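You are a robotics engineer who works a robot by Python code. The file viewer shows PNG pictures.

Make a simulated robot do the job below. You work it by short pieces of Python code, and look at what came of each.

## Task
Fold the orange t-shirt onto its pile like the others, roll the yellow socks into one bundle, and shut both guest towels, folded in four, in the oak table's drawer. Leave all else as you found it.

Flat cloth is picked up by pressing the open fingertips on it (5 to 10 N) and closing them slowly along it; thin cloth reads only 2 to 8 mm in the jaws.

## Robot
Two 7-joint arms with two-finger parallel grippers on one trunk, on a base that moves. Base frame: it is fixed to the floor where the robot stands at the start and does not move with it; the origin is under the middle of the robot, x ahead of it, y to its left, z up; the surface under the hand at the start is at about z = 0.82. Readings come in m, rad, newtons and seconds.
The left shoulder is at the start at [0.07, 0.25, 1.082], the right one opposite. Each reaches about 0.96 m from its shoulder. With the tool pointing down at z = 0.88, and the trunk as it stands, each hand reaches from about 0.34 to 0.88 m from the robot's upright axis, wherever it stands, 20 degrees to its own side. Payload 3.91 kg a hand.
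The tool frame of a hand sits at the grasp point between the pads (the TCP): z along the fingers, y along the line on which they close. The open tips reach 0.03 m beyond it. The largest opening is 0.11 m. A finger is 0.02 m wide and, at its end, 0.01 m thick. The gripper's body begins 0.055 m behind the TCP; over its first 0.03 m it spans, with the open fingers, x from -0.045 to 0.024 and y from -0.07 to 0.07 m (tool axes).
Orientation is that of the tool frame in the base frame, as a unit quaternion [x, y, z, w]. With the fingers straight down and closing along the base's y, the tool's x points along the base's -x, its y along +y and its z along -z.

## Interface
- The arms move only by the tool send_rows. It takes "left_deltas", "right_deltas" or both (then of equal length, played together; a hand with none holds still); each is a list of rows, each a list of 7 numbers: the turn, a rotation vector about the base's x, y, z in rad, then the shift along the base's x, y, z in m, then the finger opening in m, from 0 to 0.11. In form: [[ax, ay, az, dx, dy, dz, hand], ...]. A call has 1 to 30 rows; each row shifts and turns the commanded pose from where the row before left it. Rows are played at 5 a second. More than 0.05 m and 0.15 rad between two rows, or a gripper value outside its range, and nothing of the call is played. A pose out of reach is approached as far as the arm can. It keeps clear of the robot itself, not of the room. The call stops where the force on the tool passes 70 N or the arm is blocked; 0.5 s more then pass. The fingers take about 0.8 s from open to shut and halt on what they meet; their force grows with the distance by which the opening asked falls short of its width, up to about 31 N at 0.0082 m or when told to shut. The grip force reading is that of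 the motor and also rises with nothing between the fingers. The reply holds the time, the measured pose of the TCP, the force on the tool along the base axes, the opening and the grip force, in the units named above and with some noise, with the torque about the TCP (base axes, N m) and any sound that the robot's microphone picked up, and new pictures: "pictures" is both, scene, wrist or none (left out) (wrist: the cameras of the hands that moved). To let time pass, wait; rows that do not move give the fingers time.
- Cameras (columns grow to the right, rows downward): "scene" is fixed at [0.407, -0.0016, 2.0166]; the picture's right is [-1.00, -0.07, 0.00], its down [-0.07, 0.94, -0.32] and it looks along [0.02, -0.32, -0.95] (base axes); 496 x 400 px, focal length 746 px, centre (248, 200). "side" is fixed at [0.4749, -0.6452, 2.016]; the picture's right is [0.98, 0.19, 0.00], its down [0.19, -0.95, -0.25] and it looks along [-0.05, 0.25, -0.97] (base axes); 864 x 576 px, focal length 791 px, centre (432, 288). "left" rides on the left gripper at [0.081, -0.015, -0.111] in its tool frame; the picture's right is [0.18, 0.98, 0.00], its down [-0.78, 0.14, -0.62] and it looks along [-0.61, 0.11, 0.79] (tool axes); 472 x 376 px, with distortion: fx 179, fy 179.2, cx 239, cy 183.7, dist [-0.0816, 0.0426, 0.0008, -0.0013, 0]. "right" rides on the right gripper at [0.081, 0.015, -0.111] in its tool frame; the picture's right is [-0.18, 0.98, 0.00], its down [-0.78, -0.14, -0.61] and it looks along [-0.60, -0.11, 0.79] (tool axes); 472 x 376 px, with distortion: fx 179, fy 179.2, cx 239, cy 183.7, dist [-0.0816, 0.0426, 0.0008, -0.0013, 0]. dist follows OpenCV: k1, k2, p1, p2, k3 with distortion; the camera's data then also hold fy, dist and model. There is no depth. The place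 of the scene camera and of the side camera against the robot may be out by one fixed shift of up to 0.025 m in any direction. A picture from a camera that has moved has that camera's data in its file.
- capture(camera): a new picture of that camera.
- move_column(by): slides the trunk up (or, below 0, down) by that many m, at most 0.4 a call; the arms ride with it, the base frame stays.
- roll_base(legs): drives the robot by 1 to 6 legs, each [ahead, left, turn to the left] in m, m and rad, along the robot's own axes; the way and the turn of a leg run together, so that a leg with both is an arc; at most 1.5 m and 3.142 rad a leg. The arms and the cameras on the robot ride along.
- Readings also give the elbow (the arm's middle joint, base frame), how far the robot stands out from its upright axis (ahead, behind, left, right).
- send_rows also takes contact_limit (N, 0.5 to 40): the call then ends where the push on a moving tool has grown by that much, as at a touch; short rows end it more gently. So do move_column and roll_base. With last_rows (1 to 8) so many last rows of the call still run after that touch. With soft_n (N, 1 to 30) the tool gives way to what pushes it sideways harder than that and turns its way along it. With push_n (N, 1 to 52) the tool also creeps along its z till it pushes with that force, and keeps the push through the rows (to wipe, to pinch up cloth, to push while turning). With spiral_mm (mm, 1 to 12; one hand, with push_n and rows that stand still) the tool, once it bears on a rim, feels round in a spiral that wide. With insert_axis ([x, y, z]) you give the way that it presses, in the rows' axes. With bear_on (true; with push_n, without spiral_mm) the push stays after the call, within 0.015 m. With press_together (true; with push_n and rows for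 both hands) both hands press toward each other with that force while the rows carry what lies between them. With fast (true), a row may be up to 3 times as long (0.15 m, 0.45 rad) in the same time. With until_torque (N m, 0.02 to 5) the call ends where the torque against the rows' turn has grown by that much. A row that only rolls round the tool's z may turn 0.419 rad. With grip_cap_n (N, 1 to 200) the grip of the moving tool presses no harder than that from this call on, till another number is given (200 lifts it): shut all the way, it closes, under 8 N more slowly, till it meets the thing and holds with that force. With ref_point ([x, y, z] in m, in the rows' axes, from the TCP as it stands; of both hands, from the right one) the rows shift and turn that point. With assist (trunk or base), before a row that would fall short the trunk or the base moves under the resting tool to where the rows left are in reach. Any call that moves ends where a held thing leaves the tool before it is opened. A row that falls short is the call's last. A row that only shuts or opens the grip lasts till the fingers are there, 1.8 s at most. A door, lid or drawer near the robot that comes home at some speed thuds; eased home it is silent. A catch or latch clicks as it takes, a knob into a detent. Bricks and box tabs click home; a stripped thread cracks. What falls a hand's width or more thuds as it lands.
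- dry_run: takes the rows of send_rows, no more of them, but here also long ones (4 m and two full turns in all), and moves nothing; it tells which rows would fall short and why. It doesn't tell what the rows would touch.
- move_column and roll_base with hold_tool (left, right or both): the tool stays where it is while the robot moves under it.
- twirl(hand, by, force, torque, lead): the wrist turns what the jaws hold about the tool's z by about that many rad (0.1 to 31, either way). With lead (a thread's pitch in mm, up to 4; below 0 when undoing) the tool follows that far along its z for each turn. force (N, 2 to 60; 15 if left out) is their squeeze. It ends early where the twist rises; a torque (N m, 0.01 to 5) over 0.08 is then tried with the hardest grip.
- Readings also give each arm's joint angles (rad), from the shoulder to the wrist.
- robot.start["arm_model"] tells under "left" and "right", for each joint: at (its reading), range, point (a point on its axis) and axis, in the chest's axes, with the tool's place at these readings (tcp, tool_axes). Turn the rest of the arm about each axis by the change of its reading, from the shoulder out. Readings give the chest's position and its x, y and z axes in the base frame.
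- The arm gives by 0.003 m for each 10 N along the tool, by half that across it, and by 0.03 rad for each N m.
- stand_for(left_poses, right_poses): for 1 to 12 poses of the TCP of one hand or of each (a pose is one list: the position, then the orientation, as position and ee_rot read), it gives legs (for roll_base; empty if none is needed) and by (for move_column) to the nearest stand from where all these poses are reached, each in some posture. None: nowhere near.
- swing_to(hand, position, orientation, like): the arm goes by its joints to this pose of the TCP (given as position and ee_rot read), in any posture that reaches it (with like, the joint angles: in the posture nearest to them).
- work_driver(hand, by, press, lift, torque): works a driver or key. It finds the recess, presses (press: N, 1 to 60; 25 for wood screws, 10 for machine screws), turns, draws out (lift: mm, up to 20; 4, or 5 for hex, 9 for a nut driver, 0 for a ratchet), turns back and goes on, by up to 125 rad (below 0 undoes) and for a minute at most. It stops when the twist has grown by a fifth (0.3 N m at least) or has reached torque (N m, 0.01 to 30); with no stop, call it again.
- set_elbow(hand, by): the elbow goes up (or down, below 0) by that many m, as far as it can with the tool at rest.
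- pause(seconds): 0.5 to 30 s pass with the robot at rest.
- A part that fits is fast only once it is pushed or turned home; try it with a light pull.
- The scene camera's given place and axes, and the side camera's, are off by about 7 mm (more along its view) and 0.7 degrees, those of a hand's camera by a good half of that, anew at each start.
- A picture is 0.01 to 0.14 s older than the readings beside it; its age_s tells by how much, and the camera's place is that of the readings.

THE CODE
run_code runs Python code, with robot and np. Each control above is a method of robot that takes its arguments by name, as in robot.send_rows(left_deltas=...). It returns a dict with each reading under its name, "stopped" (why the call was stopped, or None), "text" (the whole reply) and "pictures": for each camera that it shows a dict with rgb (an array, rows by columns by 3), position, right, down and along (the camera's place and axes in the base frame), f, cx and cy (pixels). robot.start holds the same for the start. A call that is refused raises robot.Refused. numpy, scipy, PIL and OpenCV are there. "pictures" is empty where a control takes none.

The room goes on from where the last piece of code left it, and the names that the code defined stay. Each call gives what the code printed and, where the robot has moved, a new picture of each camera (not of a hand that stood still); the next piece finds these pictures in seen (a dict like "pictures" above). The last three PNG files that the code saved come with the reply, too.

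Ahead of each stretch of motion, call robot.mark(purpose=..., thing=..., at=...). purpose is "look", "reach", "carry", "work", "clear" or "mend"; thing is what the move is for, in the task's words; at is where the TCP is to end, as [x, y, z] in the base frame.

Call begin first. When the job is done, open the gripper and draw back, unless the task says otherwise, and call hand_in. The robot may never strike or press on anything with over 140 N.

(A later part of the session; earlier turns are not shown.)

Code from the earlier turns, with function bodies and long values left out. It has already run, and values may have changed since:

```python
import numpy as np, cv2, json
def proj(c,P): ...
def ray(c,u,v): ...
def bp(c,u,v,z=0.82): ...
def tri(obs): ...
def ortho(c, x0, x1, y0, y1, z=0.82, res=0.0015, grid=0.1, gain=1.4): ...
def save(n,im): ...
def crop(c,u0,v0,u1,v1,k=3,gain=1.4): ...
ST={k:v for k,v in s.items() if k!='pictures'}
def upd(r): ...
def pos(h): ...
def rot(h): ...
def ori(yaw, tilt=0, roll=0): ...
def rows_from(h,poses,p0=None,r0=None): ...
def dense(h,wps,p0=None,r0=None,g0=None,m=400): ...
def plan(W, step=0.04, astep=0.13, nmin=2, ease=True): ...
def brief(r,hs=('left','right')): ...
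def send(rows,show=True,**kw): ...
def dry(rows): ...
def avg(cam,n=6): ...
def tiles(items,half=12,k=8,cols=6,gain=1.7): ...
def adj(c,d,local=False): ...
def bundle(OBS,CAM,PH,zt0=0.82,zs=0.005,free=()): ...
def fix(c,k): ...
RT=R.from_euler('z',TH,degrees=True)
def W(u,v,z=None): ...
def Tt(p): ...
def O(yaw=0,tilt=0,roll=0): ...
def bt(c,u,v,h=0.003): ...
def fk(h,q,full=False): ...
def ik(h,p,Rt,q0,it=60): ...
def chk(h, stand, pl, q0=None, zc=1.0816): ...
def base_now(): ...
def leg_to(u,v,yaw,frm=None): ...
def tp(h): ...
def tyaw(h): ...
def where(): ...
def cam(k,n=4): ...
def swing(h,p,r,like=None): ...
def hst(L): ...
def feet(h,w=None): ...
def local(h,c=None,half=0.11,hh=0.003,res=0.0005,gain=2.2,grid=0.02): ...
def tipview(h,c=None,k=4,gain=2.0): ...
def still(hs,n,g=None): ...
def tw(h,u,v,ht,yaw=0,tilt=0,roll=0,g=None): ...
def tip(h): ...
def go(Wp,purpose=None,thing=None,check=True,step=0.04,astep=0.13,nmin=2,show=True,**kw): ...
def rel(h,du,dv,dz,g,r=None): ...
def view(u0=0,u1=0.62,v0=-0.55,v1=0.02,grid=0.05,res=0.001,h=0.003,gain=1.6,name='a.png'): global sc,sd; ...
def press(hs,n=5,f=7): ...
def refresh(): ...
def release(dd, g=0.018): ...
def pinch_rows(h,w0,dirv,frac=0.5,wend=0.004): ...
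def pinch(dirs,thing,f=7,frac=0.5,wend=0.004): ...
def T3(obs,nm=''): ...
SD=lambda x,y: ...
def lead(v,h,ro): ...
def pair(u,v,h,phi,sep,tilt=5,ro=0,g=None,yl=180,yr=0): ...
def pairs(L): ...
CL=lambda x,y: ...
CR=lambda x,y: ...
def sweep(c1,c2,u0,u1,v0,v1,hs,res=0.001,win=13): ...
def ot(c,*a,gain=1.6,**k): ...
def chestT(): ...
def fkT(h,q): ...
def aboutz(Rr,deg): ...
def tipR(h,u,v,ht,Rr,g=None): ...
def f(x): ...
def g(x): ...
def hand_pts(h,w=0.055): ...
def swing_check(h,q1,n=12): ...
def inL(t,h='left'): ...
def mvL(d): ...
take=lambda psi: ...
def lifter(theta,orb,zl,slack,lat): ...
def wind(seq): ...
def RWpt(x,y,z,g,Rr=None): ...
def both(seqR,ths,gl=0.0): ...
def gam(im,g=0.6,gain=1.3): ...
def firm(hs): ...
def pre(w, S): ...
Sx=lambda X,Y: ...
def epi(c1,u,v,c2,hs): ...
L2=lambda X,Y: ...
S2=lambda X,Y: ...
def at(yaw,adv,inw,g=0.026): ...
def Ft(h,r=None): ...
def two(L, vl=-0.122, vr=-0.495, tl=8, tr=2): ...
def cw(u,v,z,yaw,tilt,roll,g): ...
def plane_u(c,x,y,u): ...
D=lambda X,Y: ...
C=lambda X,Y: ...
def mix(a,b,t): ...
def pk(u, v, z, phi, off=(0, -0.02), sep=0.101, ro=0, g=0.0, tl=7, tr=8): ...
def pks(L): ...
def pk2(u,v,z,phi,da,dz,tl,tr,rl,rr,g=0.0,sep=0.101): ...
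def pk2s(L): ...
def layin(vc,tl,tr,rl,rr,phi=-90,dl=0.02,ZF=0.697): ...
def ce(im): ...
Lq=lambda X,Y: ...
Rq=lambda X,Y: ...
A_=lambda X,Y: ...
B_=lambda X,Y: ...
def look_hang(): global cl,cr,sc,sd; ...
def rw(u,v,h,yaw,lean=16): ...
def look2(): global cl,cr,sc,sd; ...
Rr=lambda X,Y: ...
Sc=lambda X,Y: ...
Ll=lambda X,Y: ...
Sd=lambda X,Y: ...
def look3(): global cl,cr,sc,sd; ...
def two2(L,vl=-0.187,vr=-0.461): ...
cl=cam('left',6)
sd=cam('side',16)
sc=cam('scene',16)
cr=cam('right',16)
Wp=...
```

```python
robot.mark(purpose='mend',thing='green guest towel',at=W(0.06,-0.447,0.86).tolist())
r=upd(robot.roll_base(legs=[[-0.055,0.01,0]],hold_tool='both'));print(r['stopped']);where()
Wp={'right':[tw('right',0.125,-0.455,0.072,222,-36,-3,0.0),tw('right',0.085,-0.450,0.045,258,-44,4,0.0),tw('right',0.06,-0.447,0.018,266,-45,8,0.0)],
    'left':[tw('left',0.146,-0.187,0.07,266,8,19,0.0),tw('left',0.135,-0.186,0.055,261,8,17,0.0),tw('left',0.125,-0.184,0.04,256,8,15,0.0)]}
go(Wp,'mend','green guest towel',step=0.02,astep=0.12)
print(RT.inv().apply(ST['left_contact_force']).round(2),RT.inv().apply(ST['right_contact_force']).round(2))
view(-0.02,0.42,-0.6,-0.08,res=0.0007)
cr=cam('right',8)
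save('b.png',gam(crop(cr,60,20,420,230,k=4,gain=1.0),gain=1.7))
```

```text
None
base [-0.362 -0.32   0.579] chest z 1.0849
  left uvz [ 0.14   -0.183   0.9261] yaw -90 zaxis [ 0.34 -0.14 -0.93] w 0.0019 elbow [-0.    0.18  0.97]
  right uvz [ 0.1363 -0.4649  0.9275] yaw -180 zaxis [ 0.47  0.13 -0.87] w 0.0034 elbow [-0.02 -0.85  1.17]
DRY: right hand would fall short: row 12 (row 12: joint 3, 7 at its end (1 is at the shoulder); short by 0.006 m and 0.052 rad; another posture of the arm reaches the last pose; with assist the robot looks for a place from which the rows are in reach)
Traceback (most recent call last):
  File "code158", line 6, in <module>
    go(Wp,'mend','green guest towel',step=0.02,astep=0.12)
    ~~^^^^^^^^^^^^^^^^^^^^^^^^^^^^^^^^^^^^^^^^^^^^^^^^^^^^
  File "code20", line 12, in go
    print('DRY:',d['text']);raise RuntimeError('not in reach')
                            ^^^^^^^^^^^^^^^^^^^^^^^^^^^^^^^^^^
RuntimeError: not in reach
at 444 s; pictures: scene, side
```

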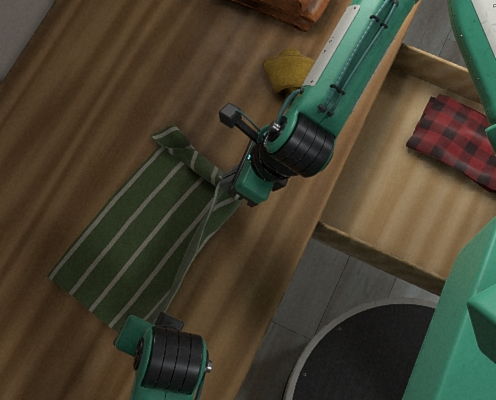

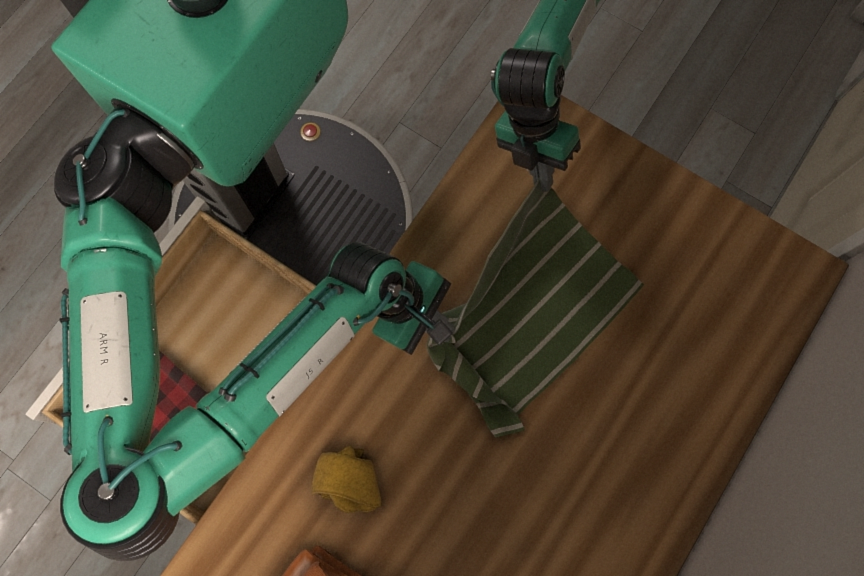

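```python
Wp={'right':[tw('right',0.125,-0.455,0.072,218,-36,-3,0.0),tw('right',0.085,-0.450,0.045,247,-43,2,0.0),tw('right',0.06,-0.447,0.018,254,-45,5,0.0)],
    'left':[tw('left',0.146,-0.187,0.07,266,8,19,0.0),tw('left',0.135,-0.186,0.055,261,8,17,0.0),tw('left',0.125,-0.184,0.04,256,8,15,0.0)]}
go(Wp,'mend','green guest towel',step=0.02,astep=0.12)
print(RT.inv().apply(ST['left_contact_force']).round(2),RT.inv().apply(ST['right_contact_force']).round(2))
view(-0.02,0.42,-0.6,-0.08,res=0.0007)
cr=cam('right',8)
save('b.png',gam(crop(cr,60,20,420,230,k=4,gain=1.0),gain=1.7))
```

```text
t 447.5 stopped: None
  right p [ 0.3699 -0.3685  0.8647] F [0.3, 0.2, 0.7] w 0.0034 g 31.0 q [1.782, 1.157, -2.126, 2.45, 1.117, -0.499, -2.927]
  left p [ 0.538  -0.1261  0.8912] F [-0.9, -0.3, -0.3] w 0.0019 g 31.1 q [1.089, 0.749, -1.049, 2.227, -1.923, 1.676, 2.651]
  > left joints allow a turn about the tool's z of: [5.76, -0.524]
  > right joints allow a turn about the tool's z of: [6.109, -0.349]
[-0.73 -0.61 -0.3 ] [0.2 0.3 0.7]
at 448 s; pictures: scene, right, left, side, a.png, b.png
```

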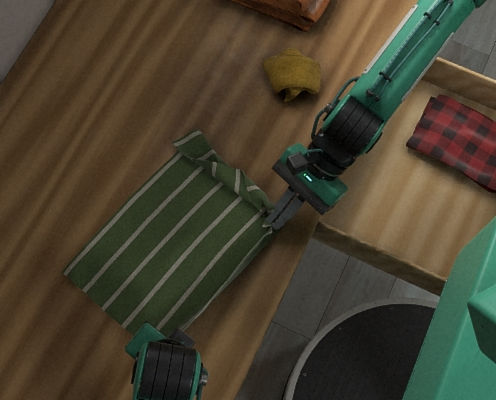

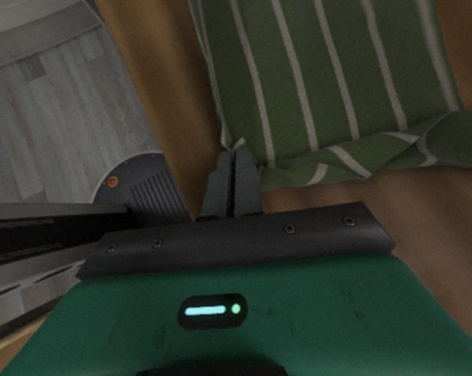

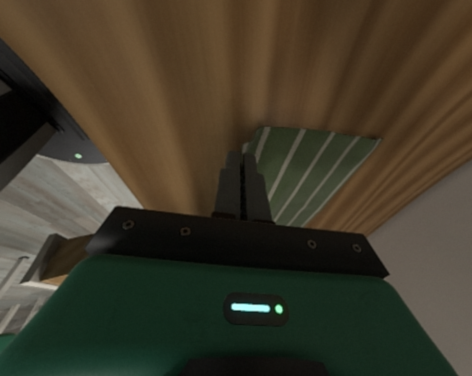

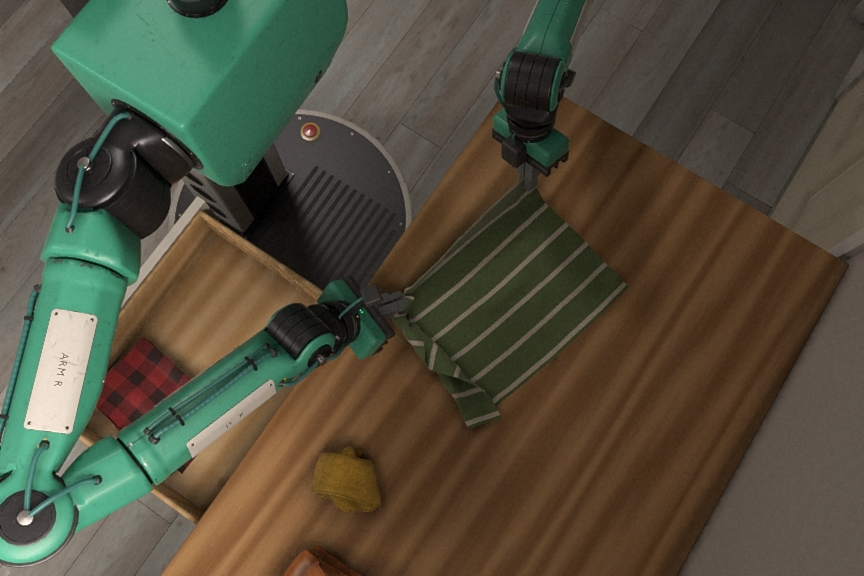

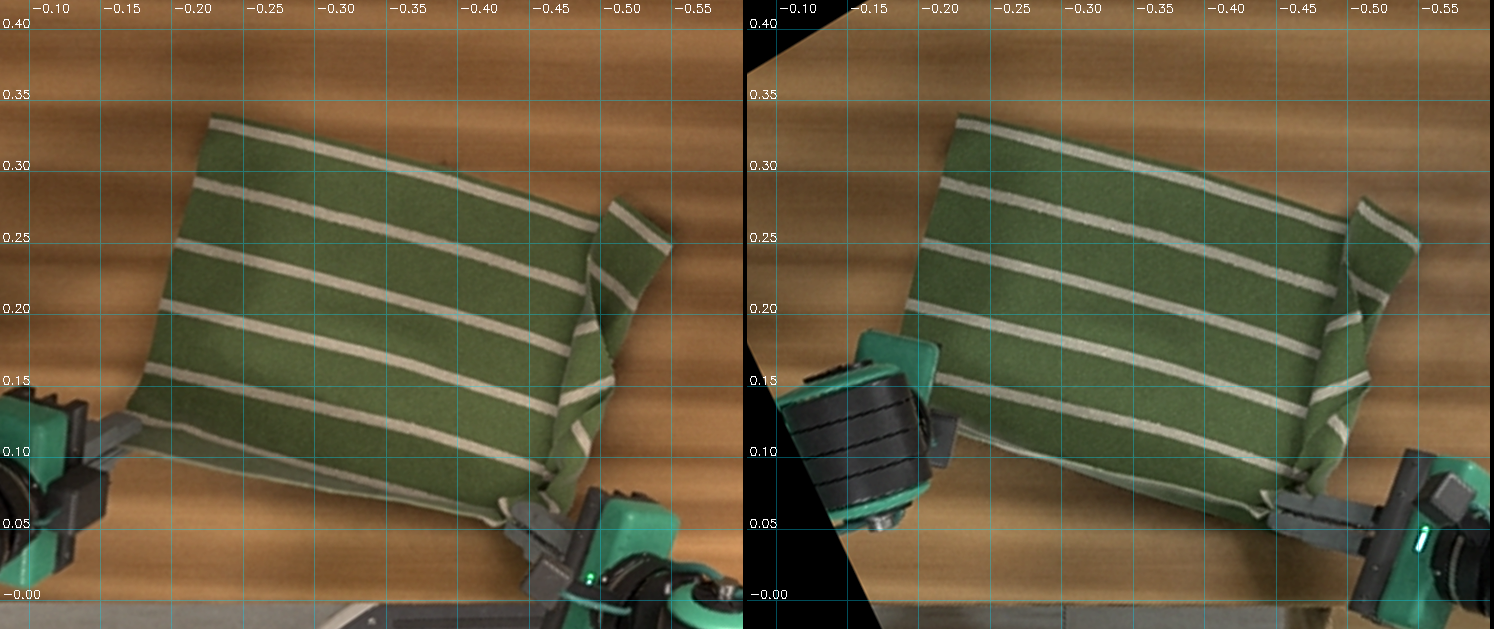

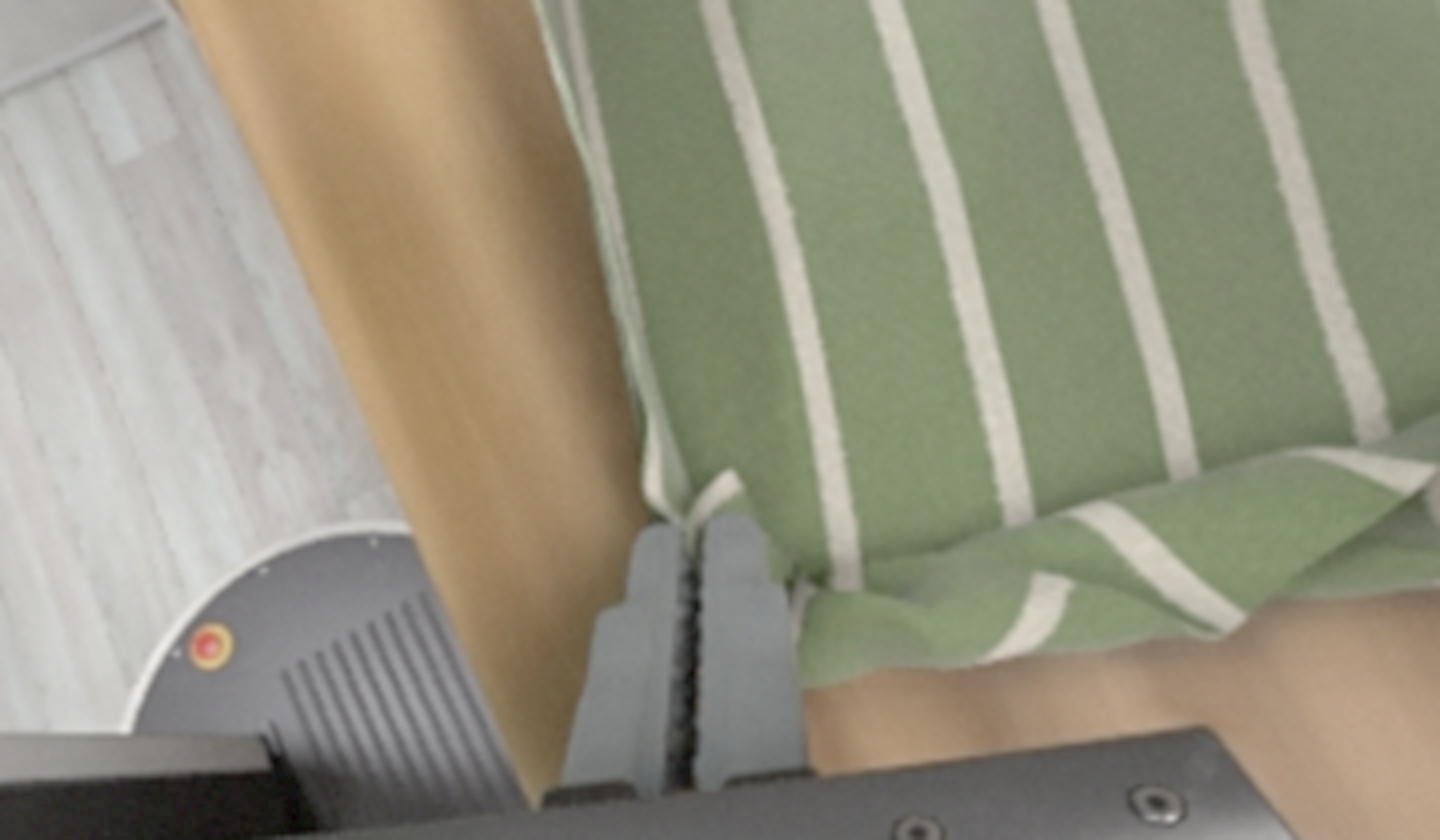

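```python
robot.mark(purpose='mend',thing='green guest towel',at=W(0.15,-0.48,0.93).tolist())
release({'right':[0,0,0.001]},g=0.022)
go({'right':[tw('right',0.048,-0.475,0.024,250,-42,3,0.022),tw('right',0.05,-0.50,0.06,215,-28,-5,0.04),tw('right',0.11,-0.51,0.095,140,-5,-3,0.06),tw('right',0.15,-0.49,0.095,80,3,0,0.075)]},'mend','green guest towel',step=0.03,astep=0.14)
view(-0.05,0.40,-0.62,-0.10,res=0.0007)
cr=cam('right',8)
save('b.png',gam(crop(cr,40,20,440,230,k=4,gain=1.0),gain=1.7))
```

```text
released [('right', 0.0224, 0.1)]
DRY: right hand would fall short: row 3, 4, 5, 6 (row 3: joint 4 at its end (1 is at the shoulder); short by 0.003 m and 0.035 rad; another posture of the arm reaches the last pose; with assist the robot looks for a place from which the rows are in reach)
Traceback (most recent call last):
  File "code160", line 4, in <module>
    go({'right':[tw('right',0.048,-0.475,0.024,250,-42,3,0.022),tw('right',0.05,-0.50,0.06,215,-28,-5,0.04),tw('right',0.11,-0.51,0.095,140,-5,-3,0.06),tw('right',0.15,-0.49,0.095,80,3,0,0.075)]},'mend','green guest towel',step=0.03,astep=0.14)
    ~~^^^^^^^^^^^^^^^^^^^^^^^^^^^^^^^^^^^^^^^^^^^^^^^^^^^^^^^^^^^^^^^^^^^^^^^^^^^^^^^^^^^^^^^^^^^^^^^^^^^^^^^^^^^^^^^^^^^^^^^^^^^^^^^^^^^^^^^^^^^^^^^^^^^^^^^^^^^^^^^^^^^^^^^^^^^^^^^^^^^^^^^^^^^^^^^^^^^^^^^^^^^^^^^^^^^^^^^^^^^^^^^^^^^^^^^^^^^^^^
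  File "code20", line 12, in go
    print('DRY:',d['text']);raise RuntimeError('not in reach')
                            ^^^^^^^^^^^^^^^^^^^^^^^^^^^^^^^^^^
RuntimeError: not in reach
at 448 s; pictures: scene, right, side
```

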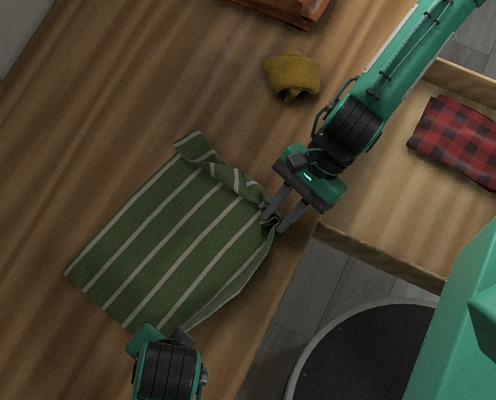

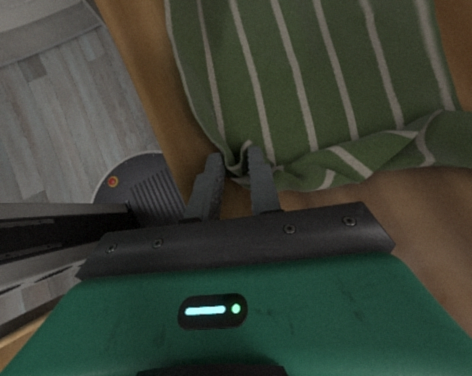

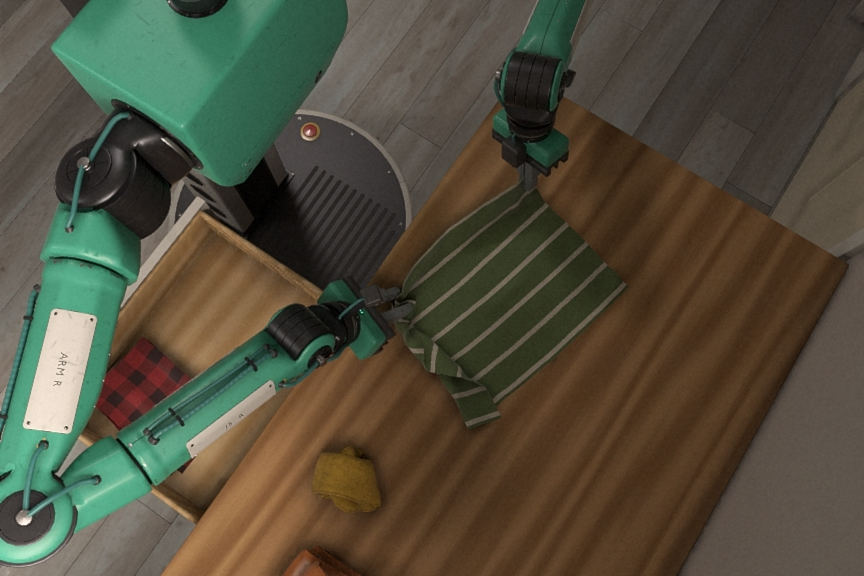

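```python
go({'right':[tw('right',0.056,-0.478,0.024,252,-40,2,0.022),tw('right',0.075,-0.505,0.06,222,-22,-8,0.035),tw('right',0.12,-0.52,0.10,145,0,-3,0.06),tw('right',0.15,-0.51,0.11,80,3,0,0.075)]},'mend','green guest towel',step=0.03,astep=0.14)
view(-0.05,0.40,-0.62,-0.10,res=0.0007)
cr=cam('right',8)
save('b.png',gam(crop(cr,40,20,440,230,k=4,gain=1.0),gain=1.7))
```

```text
t 453.8 stopped: None
  right p [ 0.4431 -0.4461  0.9662] F [-0.3, 0.7, 0.0] w 0.0745 g 0.0 q [2.201, 0.761, -2.149, 2.025, 1.948, -1.236, -0.312]
  > right joints allow a turn about the tool's z of: [3.491, -2.793]
at 454 s; pictures: scene, right, side, a.png, b.png
```

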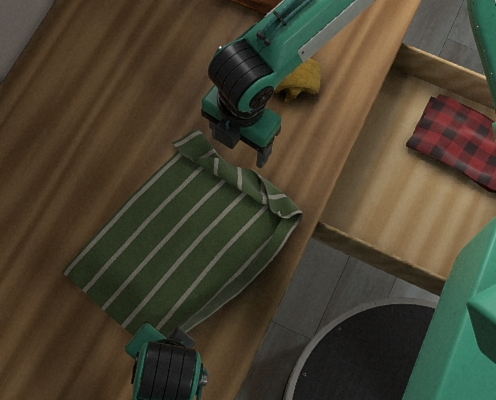

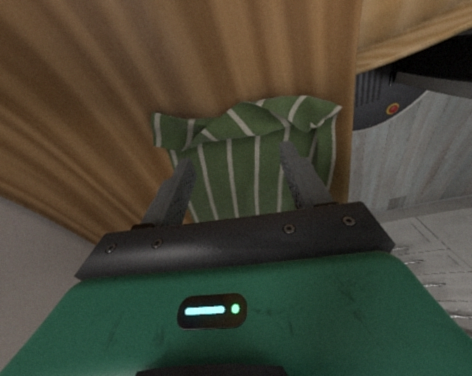

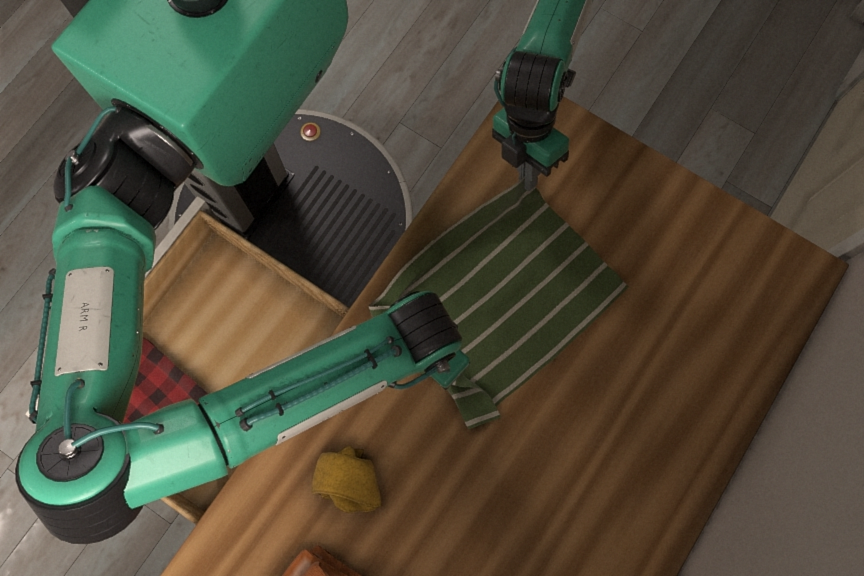

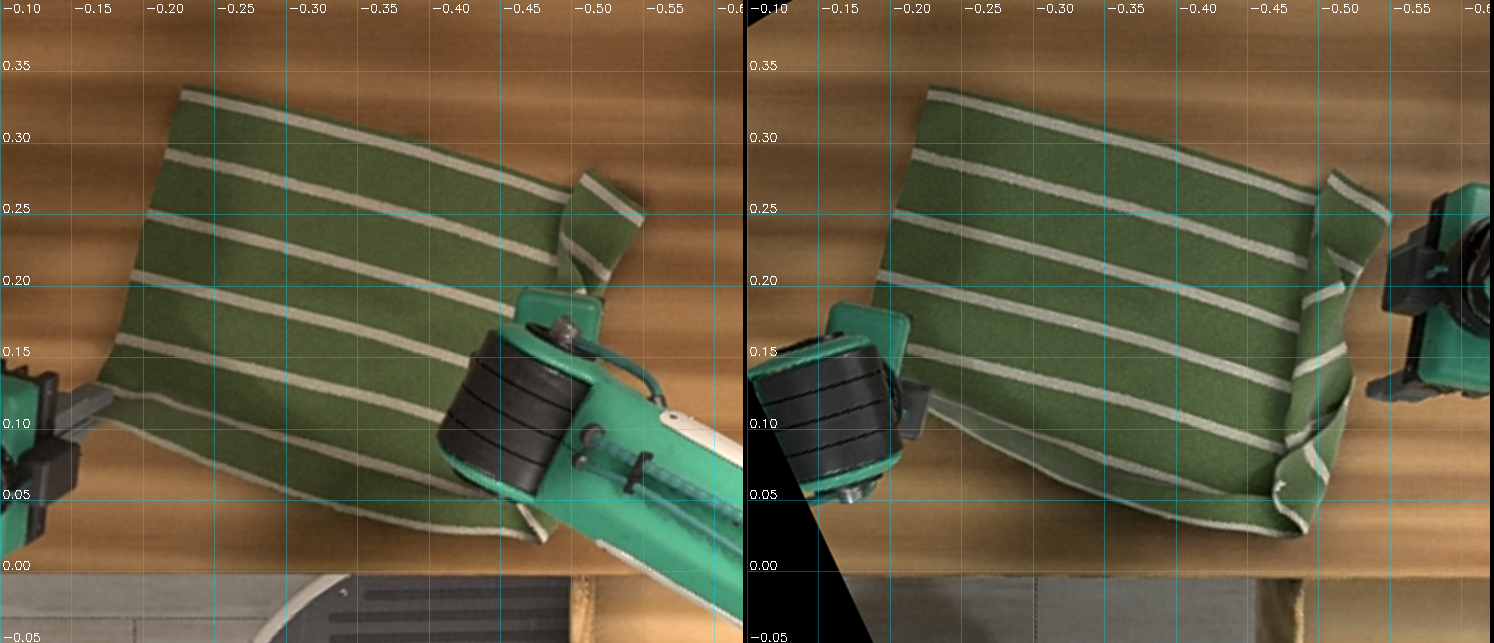

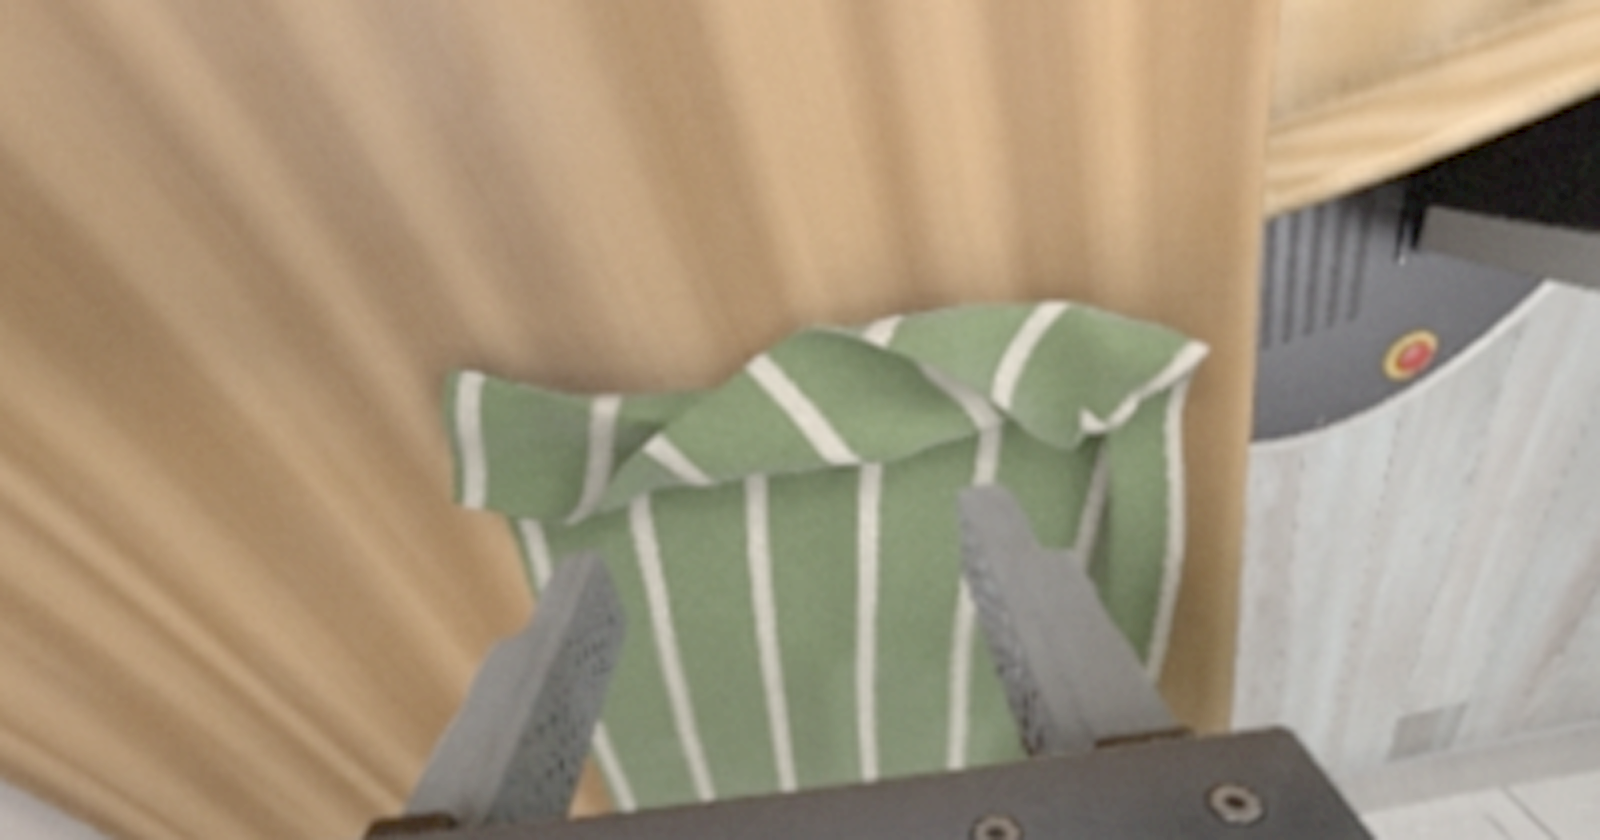

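```python
d=np.array([np.cos(np.radians(-101)),np.sin(np.radians(-101))]);c0=np.array([0.163,-0.482])
go({'right':[tw('right',*(c0-0.004*d),0.04,79,10,0,0.11),tw('right',*(c0+0.0*d),0.0095,79,12,0,0.11)]},'mend','green guest towel',step=0.025,show=False)
go({'right':[tw('right',*(c0+0.03*d),0.007,79,12,0,0.11),tw('right',*(c0+0.065*d),0.0055,79,12,0,0.11),tw('right',*(c0+0.10*d),0.0055,79,12,0,0.11),tw('right',*(c0+0.112*d),0.05,79,8,0,0.09)]},step=0.016)
view(-0.05,0.40,-0.66,-0.10,res=0.0007)
cr=cam('right',8)
save('b.png',gam(crop(cr,40,20,440,230,k=4,gain=1.0),gain=1.7))
```

```text
t 458.3 stopped: None
  right p [ 0.4036 -0.5213  0.9053] F [0.0, 0.5, -0.5] w 0.0904 g 0.0 q [2.072, 1.042, -2.15, 2.079, 1.777, -1.208, -0.438]
  > right joints allow a turn about the tool's z of: [3.491, -2.443]
at 458 s; pictures: scene, right, side, a.png, b.png
```

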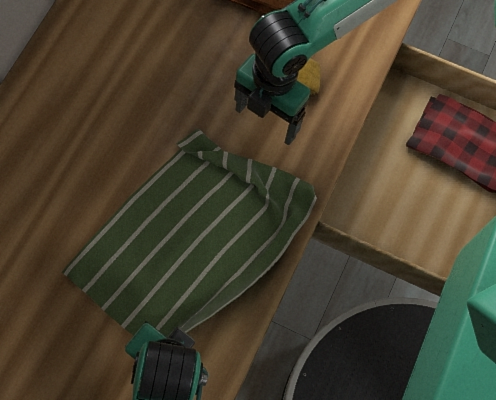

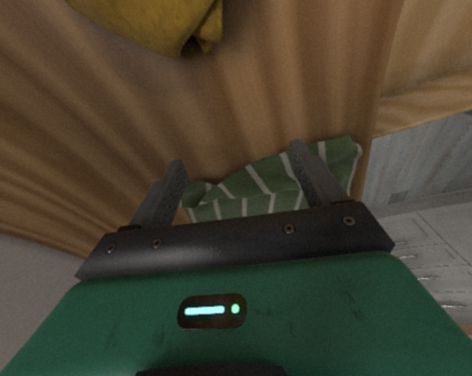

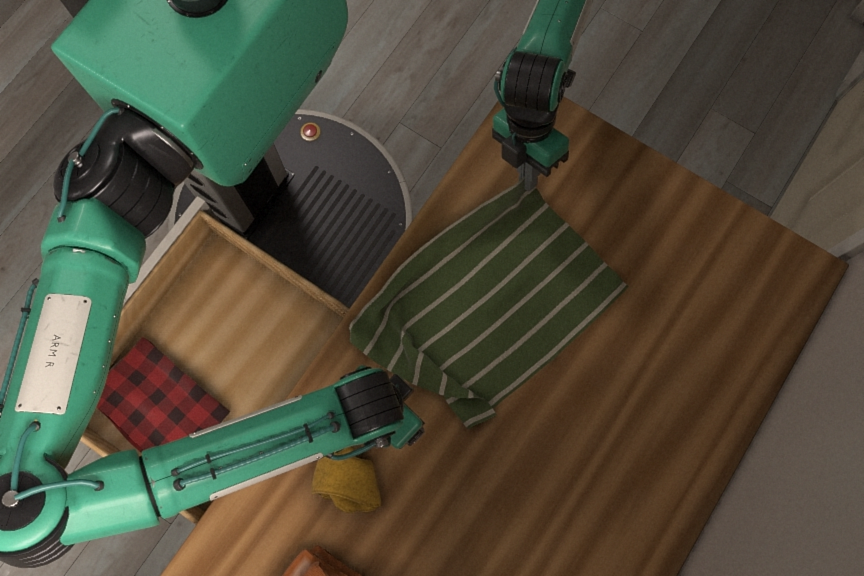

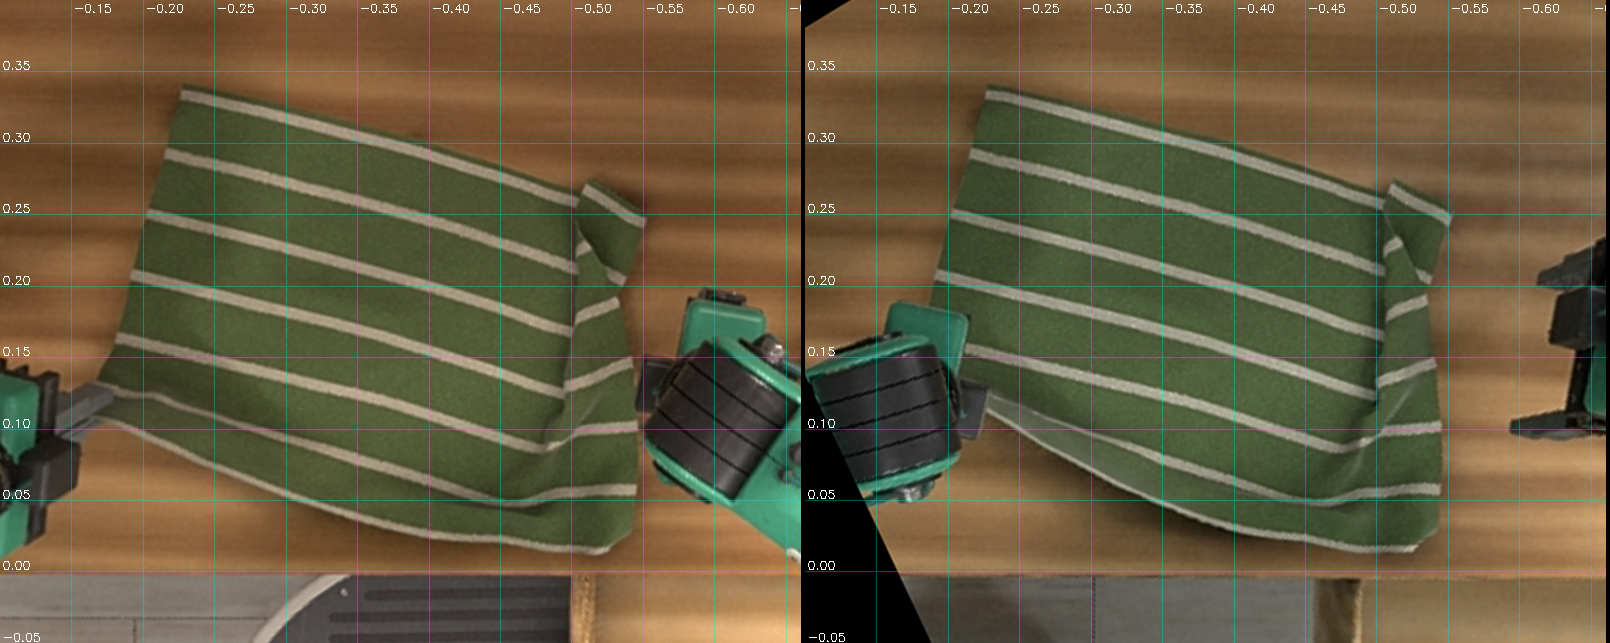

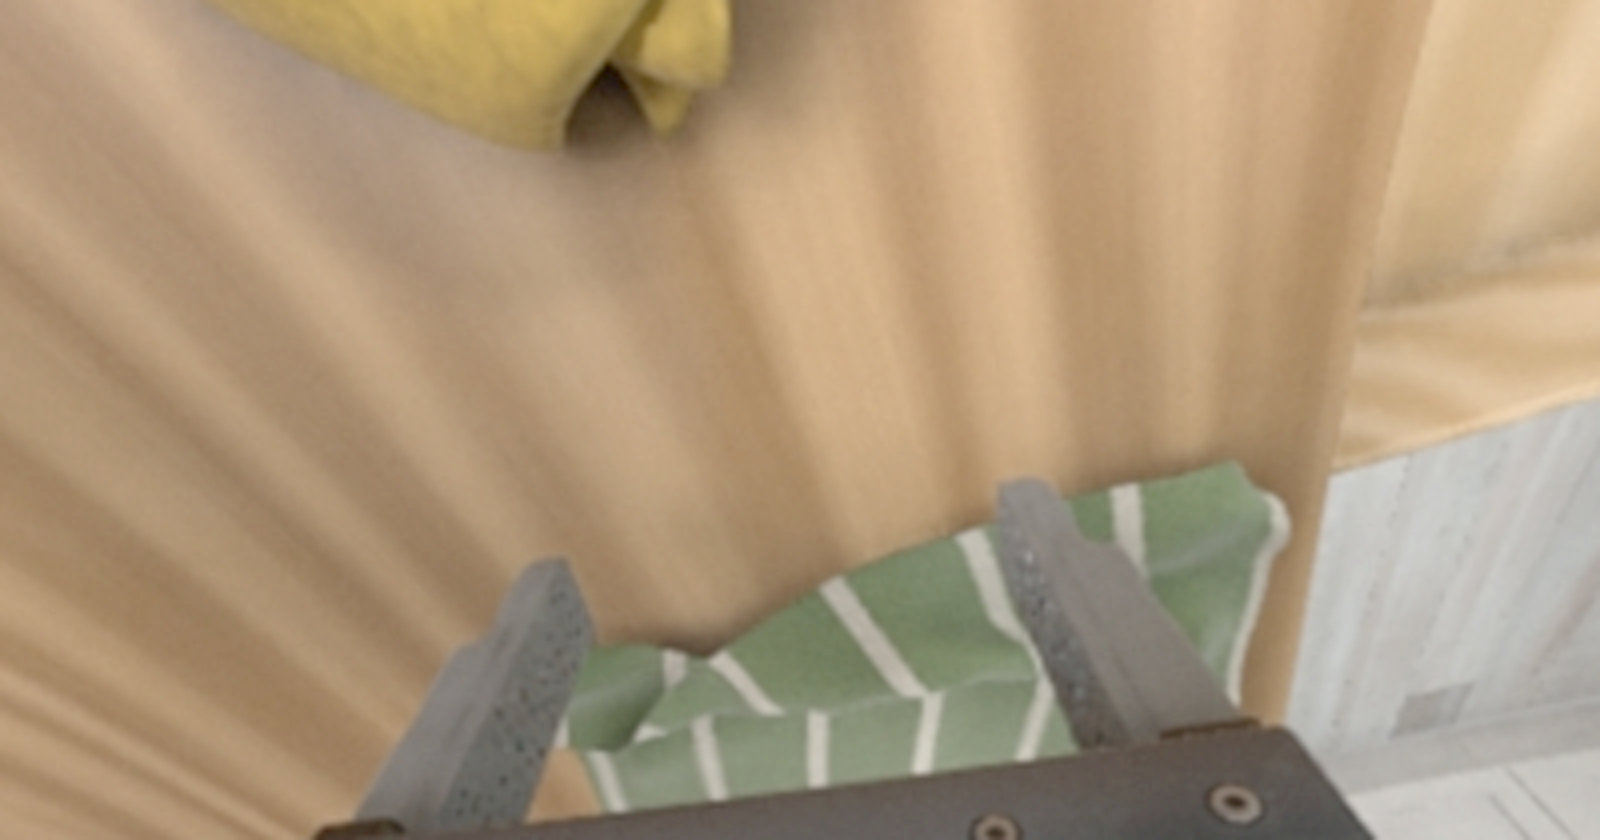

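```python
d=np.array([np.cos(np.radians(-103)),np.sin(np.radians(-103))]);c0=np.array([0.212,-0.507])
go({'right':[tw('right',*(c0+0.01*d),0.045,77,10,0,0.082),tw('right',*(c0+0.0*d),0.0065,77,12,0,0.082)]},'mend','green guest towel',step=0.025,show=False)
go({'right':[tw('right',*(c0+0.03*d),0.0048,77,12,0,0.082),tw('right',*(c0+0.065*d),0.0036,77,12,0,0.082),tw('right',*(c0+0.105*d),0.0036,77,12,0,0.082),tw('right',*(c0+0.112*d),0.055,77,8,0,0.06)]},step=0.015)
view(-0.05,0.40,-0.66,-0.10,res=0.0007)
cr=cam('right',8)
save('b.png',gam(crop(cr,40,20,440,230,k=4,gain=1.0),gain=1.7))
```

```text
t 464.1 stopped: None
  right p [ 0.4364 -0.5619  0.9105] F [0.2, 0.4, -0.5] w 0.0604 g 0.0 q [2.047, 1.023, -2.133, 1.923, 1.826, -1.23, -0.541]
  > right joints allow a turn about the tool's z of: [3.665, -2.443]
at 464 s; pictures: scene, right, side, a.png, b.png
```

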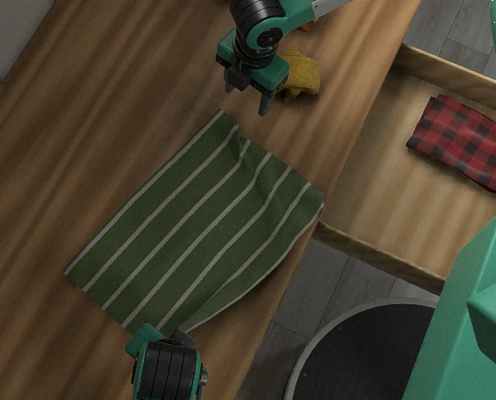

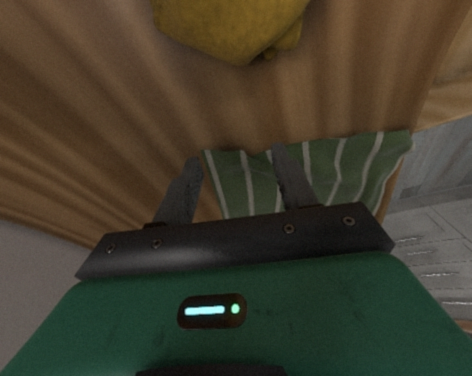

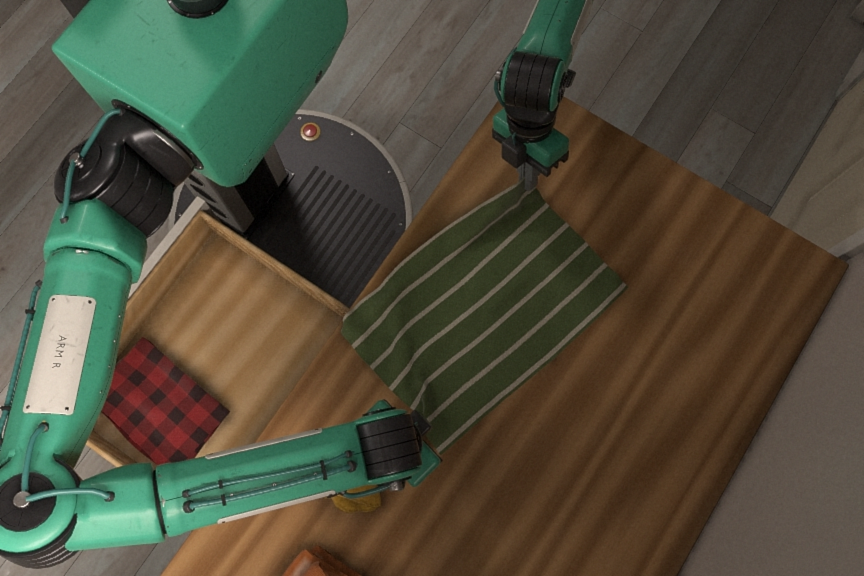

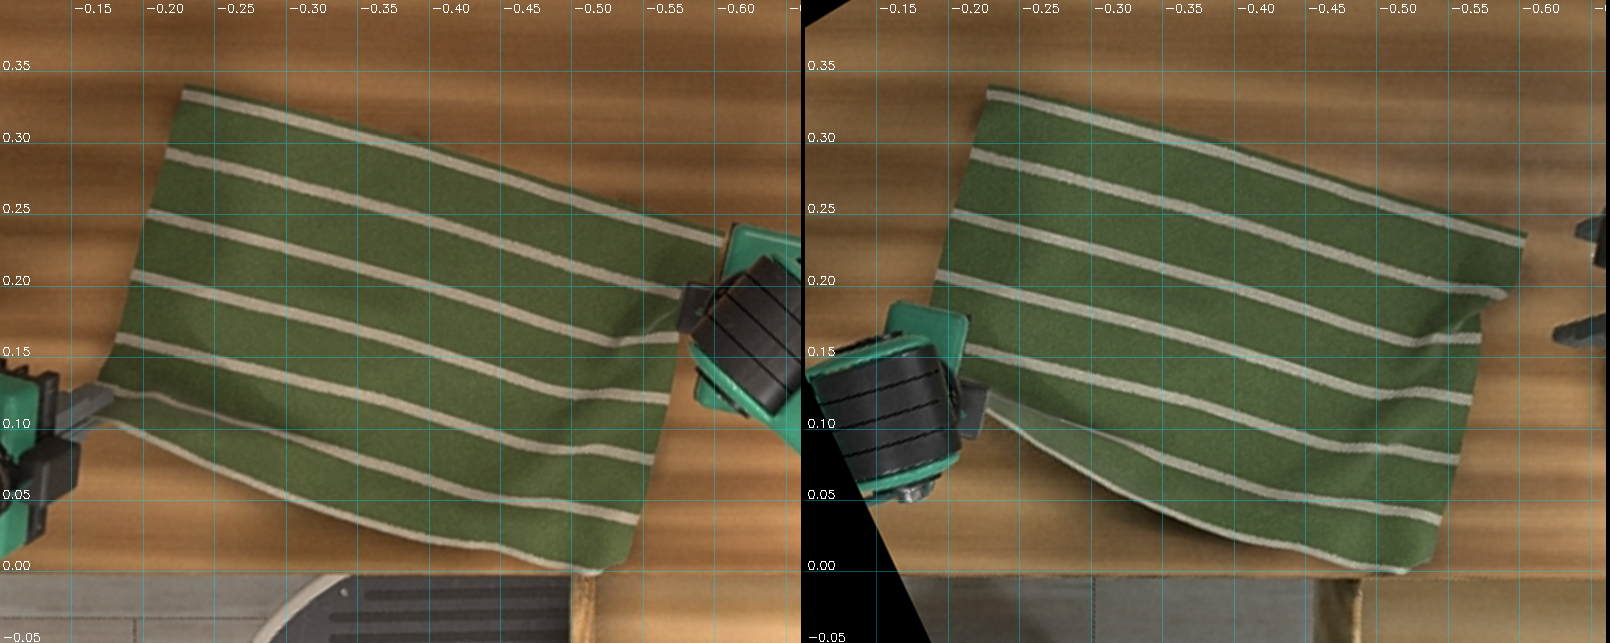

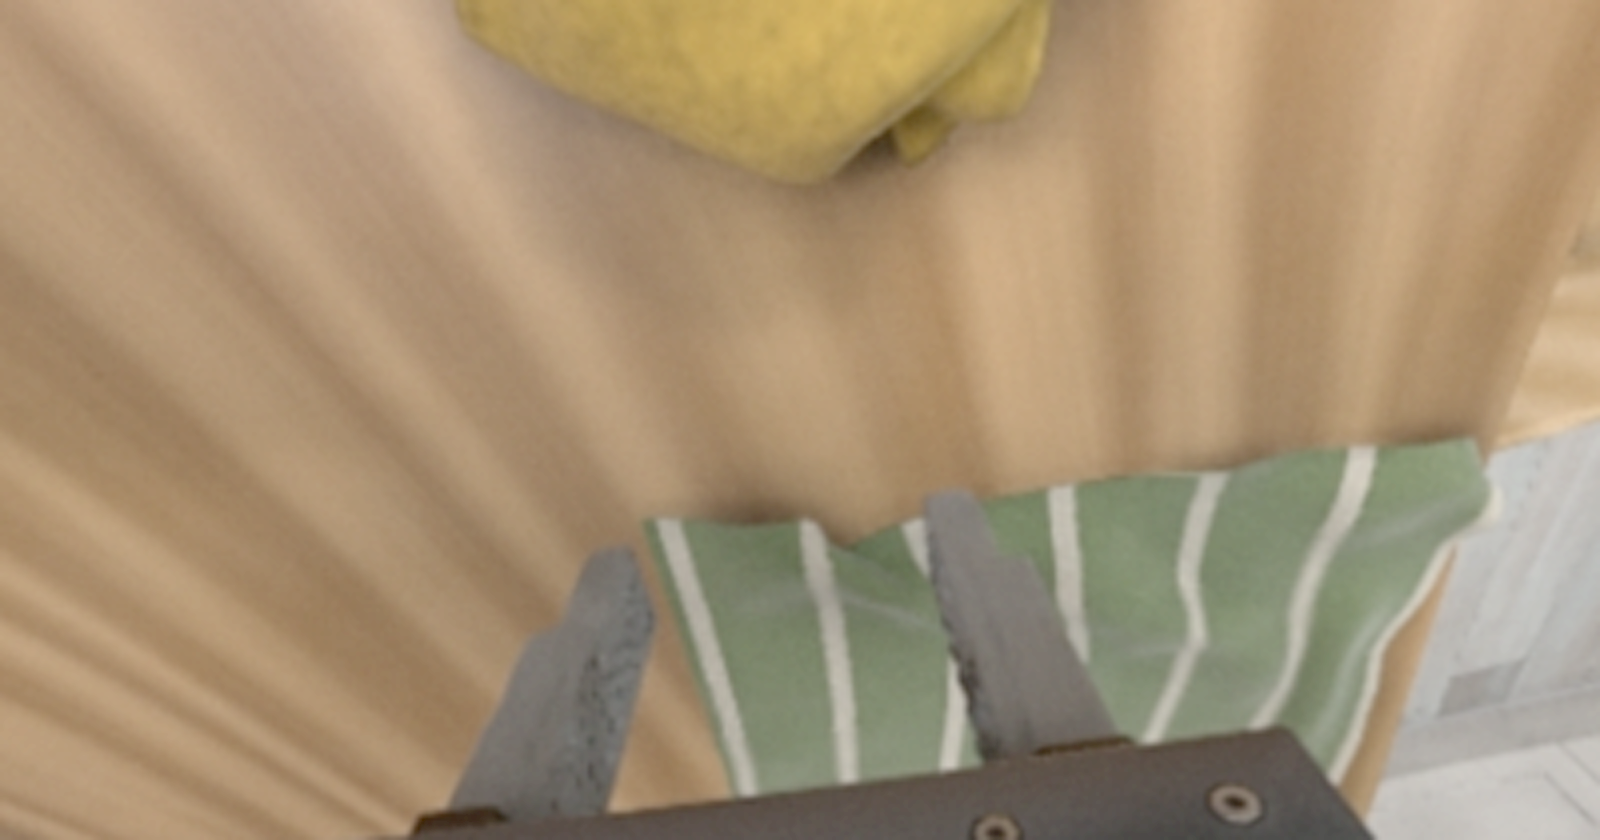

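```python
go({'right':[tw('right',0.09,-0.56,0.06,76,2,0,0.044),tw('right',0.036,-0.531,0.02,75,0,0,0.037)]},'reach','green guest towel',step=0.03)
cr=cam('right',10)
save('a.png',hst([gam(local('right',cr,half=0.07,res=0.0002,gain=1.0)),gam(crop(cr,150,80,330,210,k=5,gain=1.0))]))
```

```text
t 466.0 stopped: None
  right p [ 0.331  -0.422   0.8767] F [0.1, 0.4, -0.4] w 0.0384 g 0.0 q [2.056, 0.895, -2.176, 2.377, 1.623, -1.206, 0.075]
  > right joints allow a turn about the tool's z of: [2.967, -2.967]
at 466 s; pictures: scene, right, side, a.png
```

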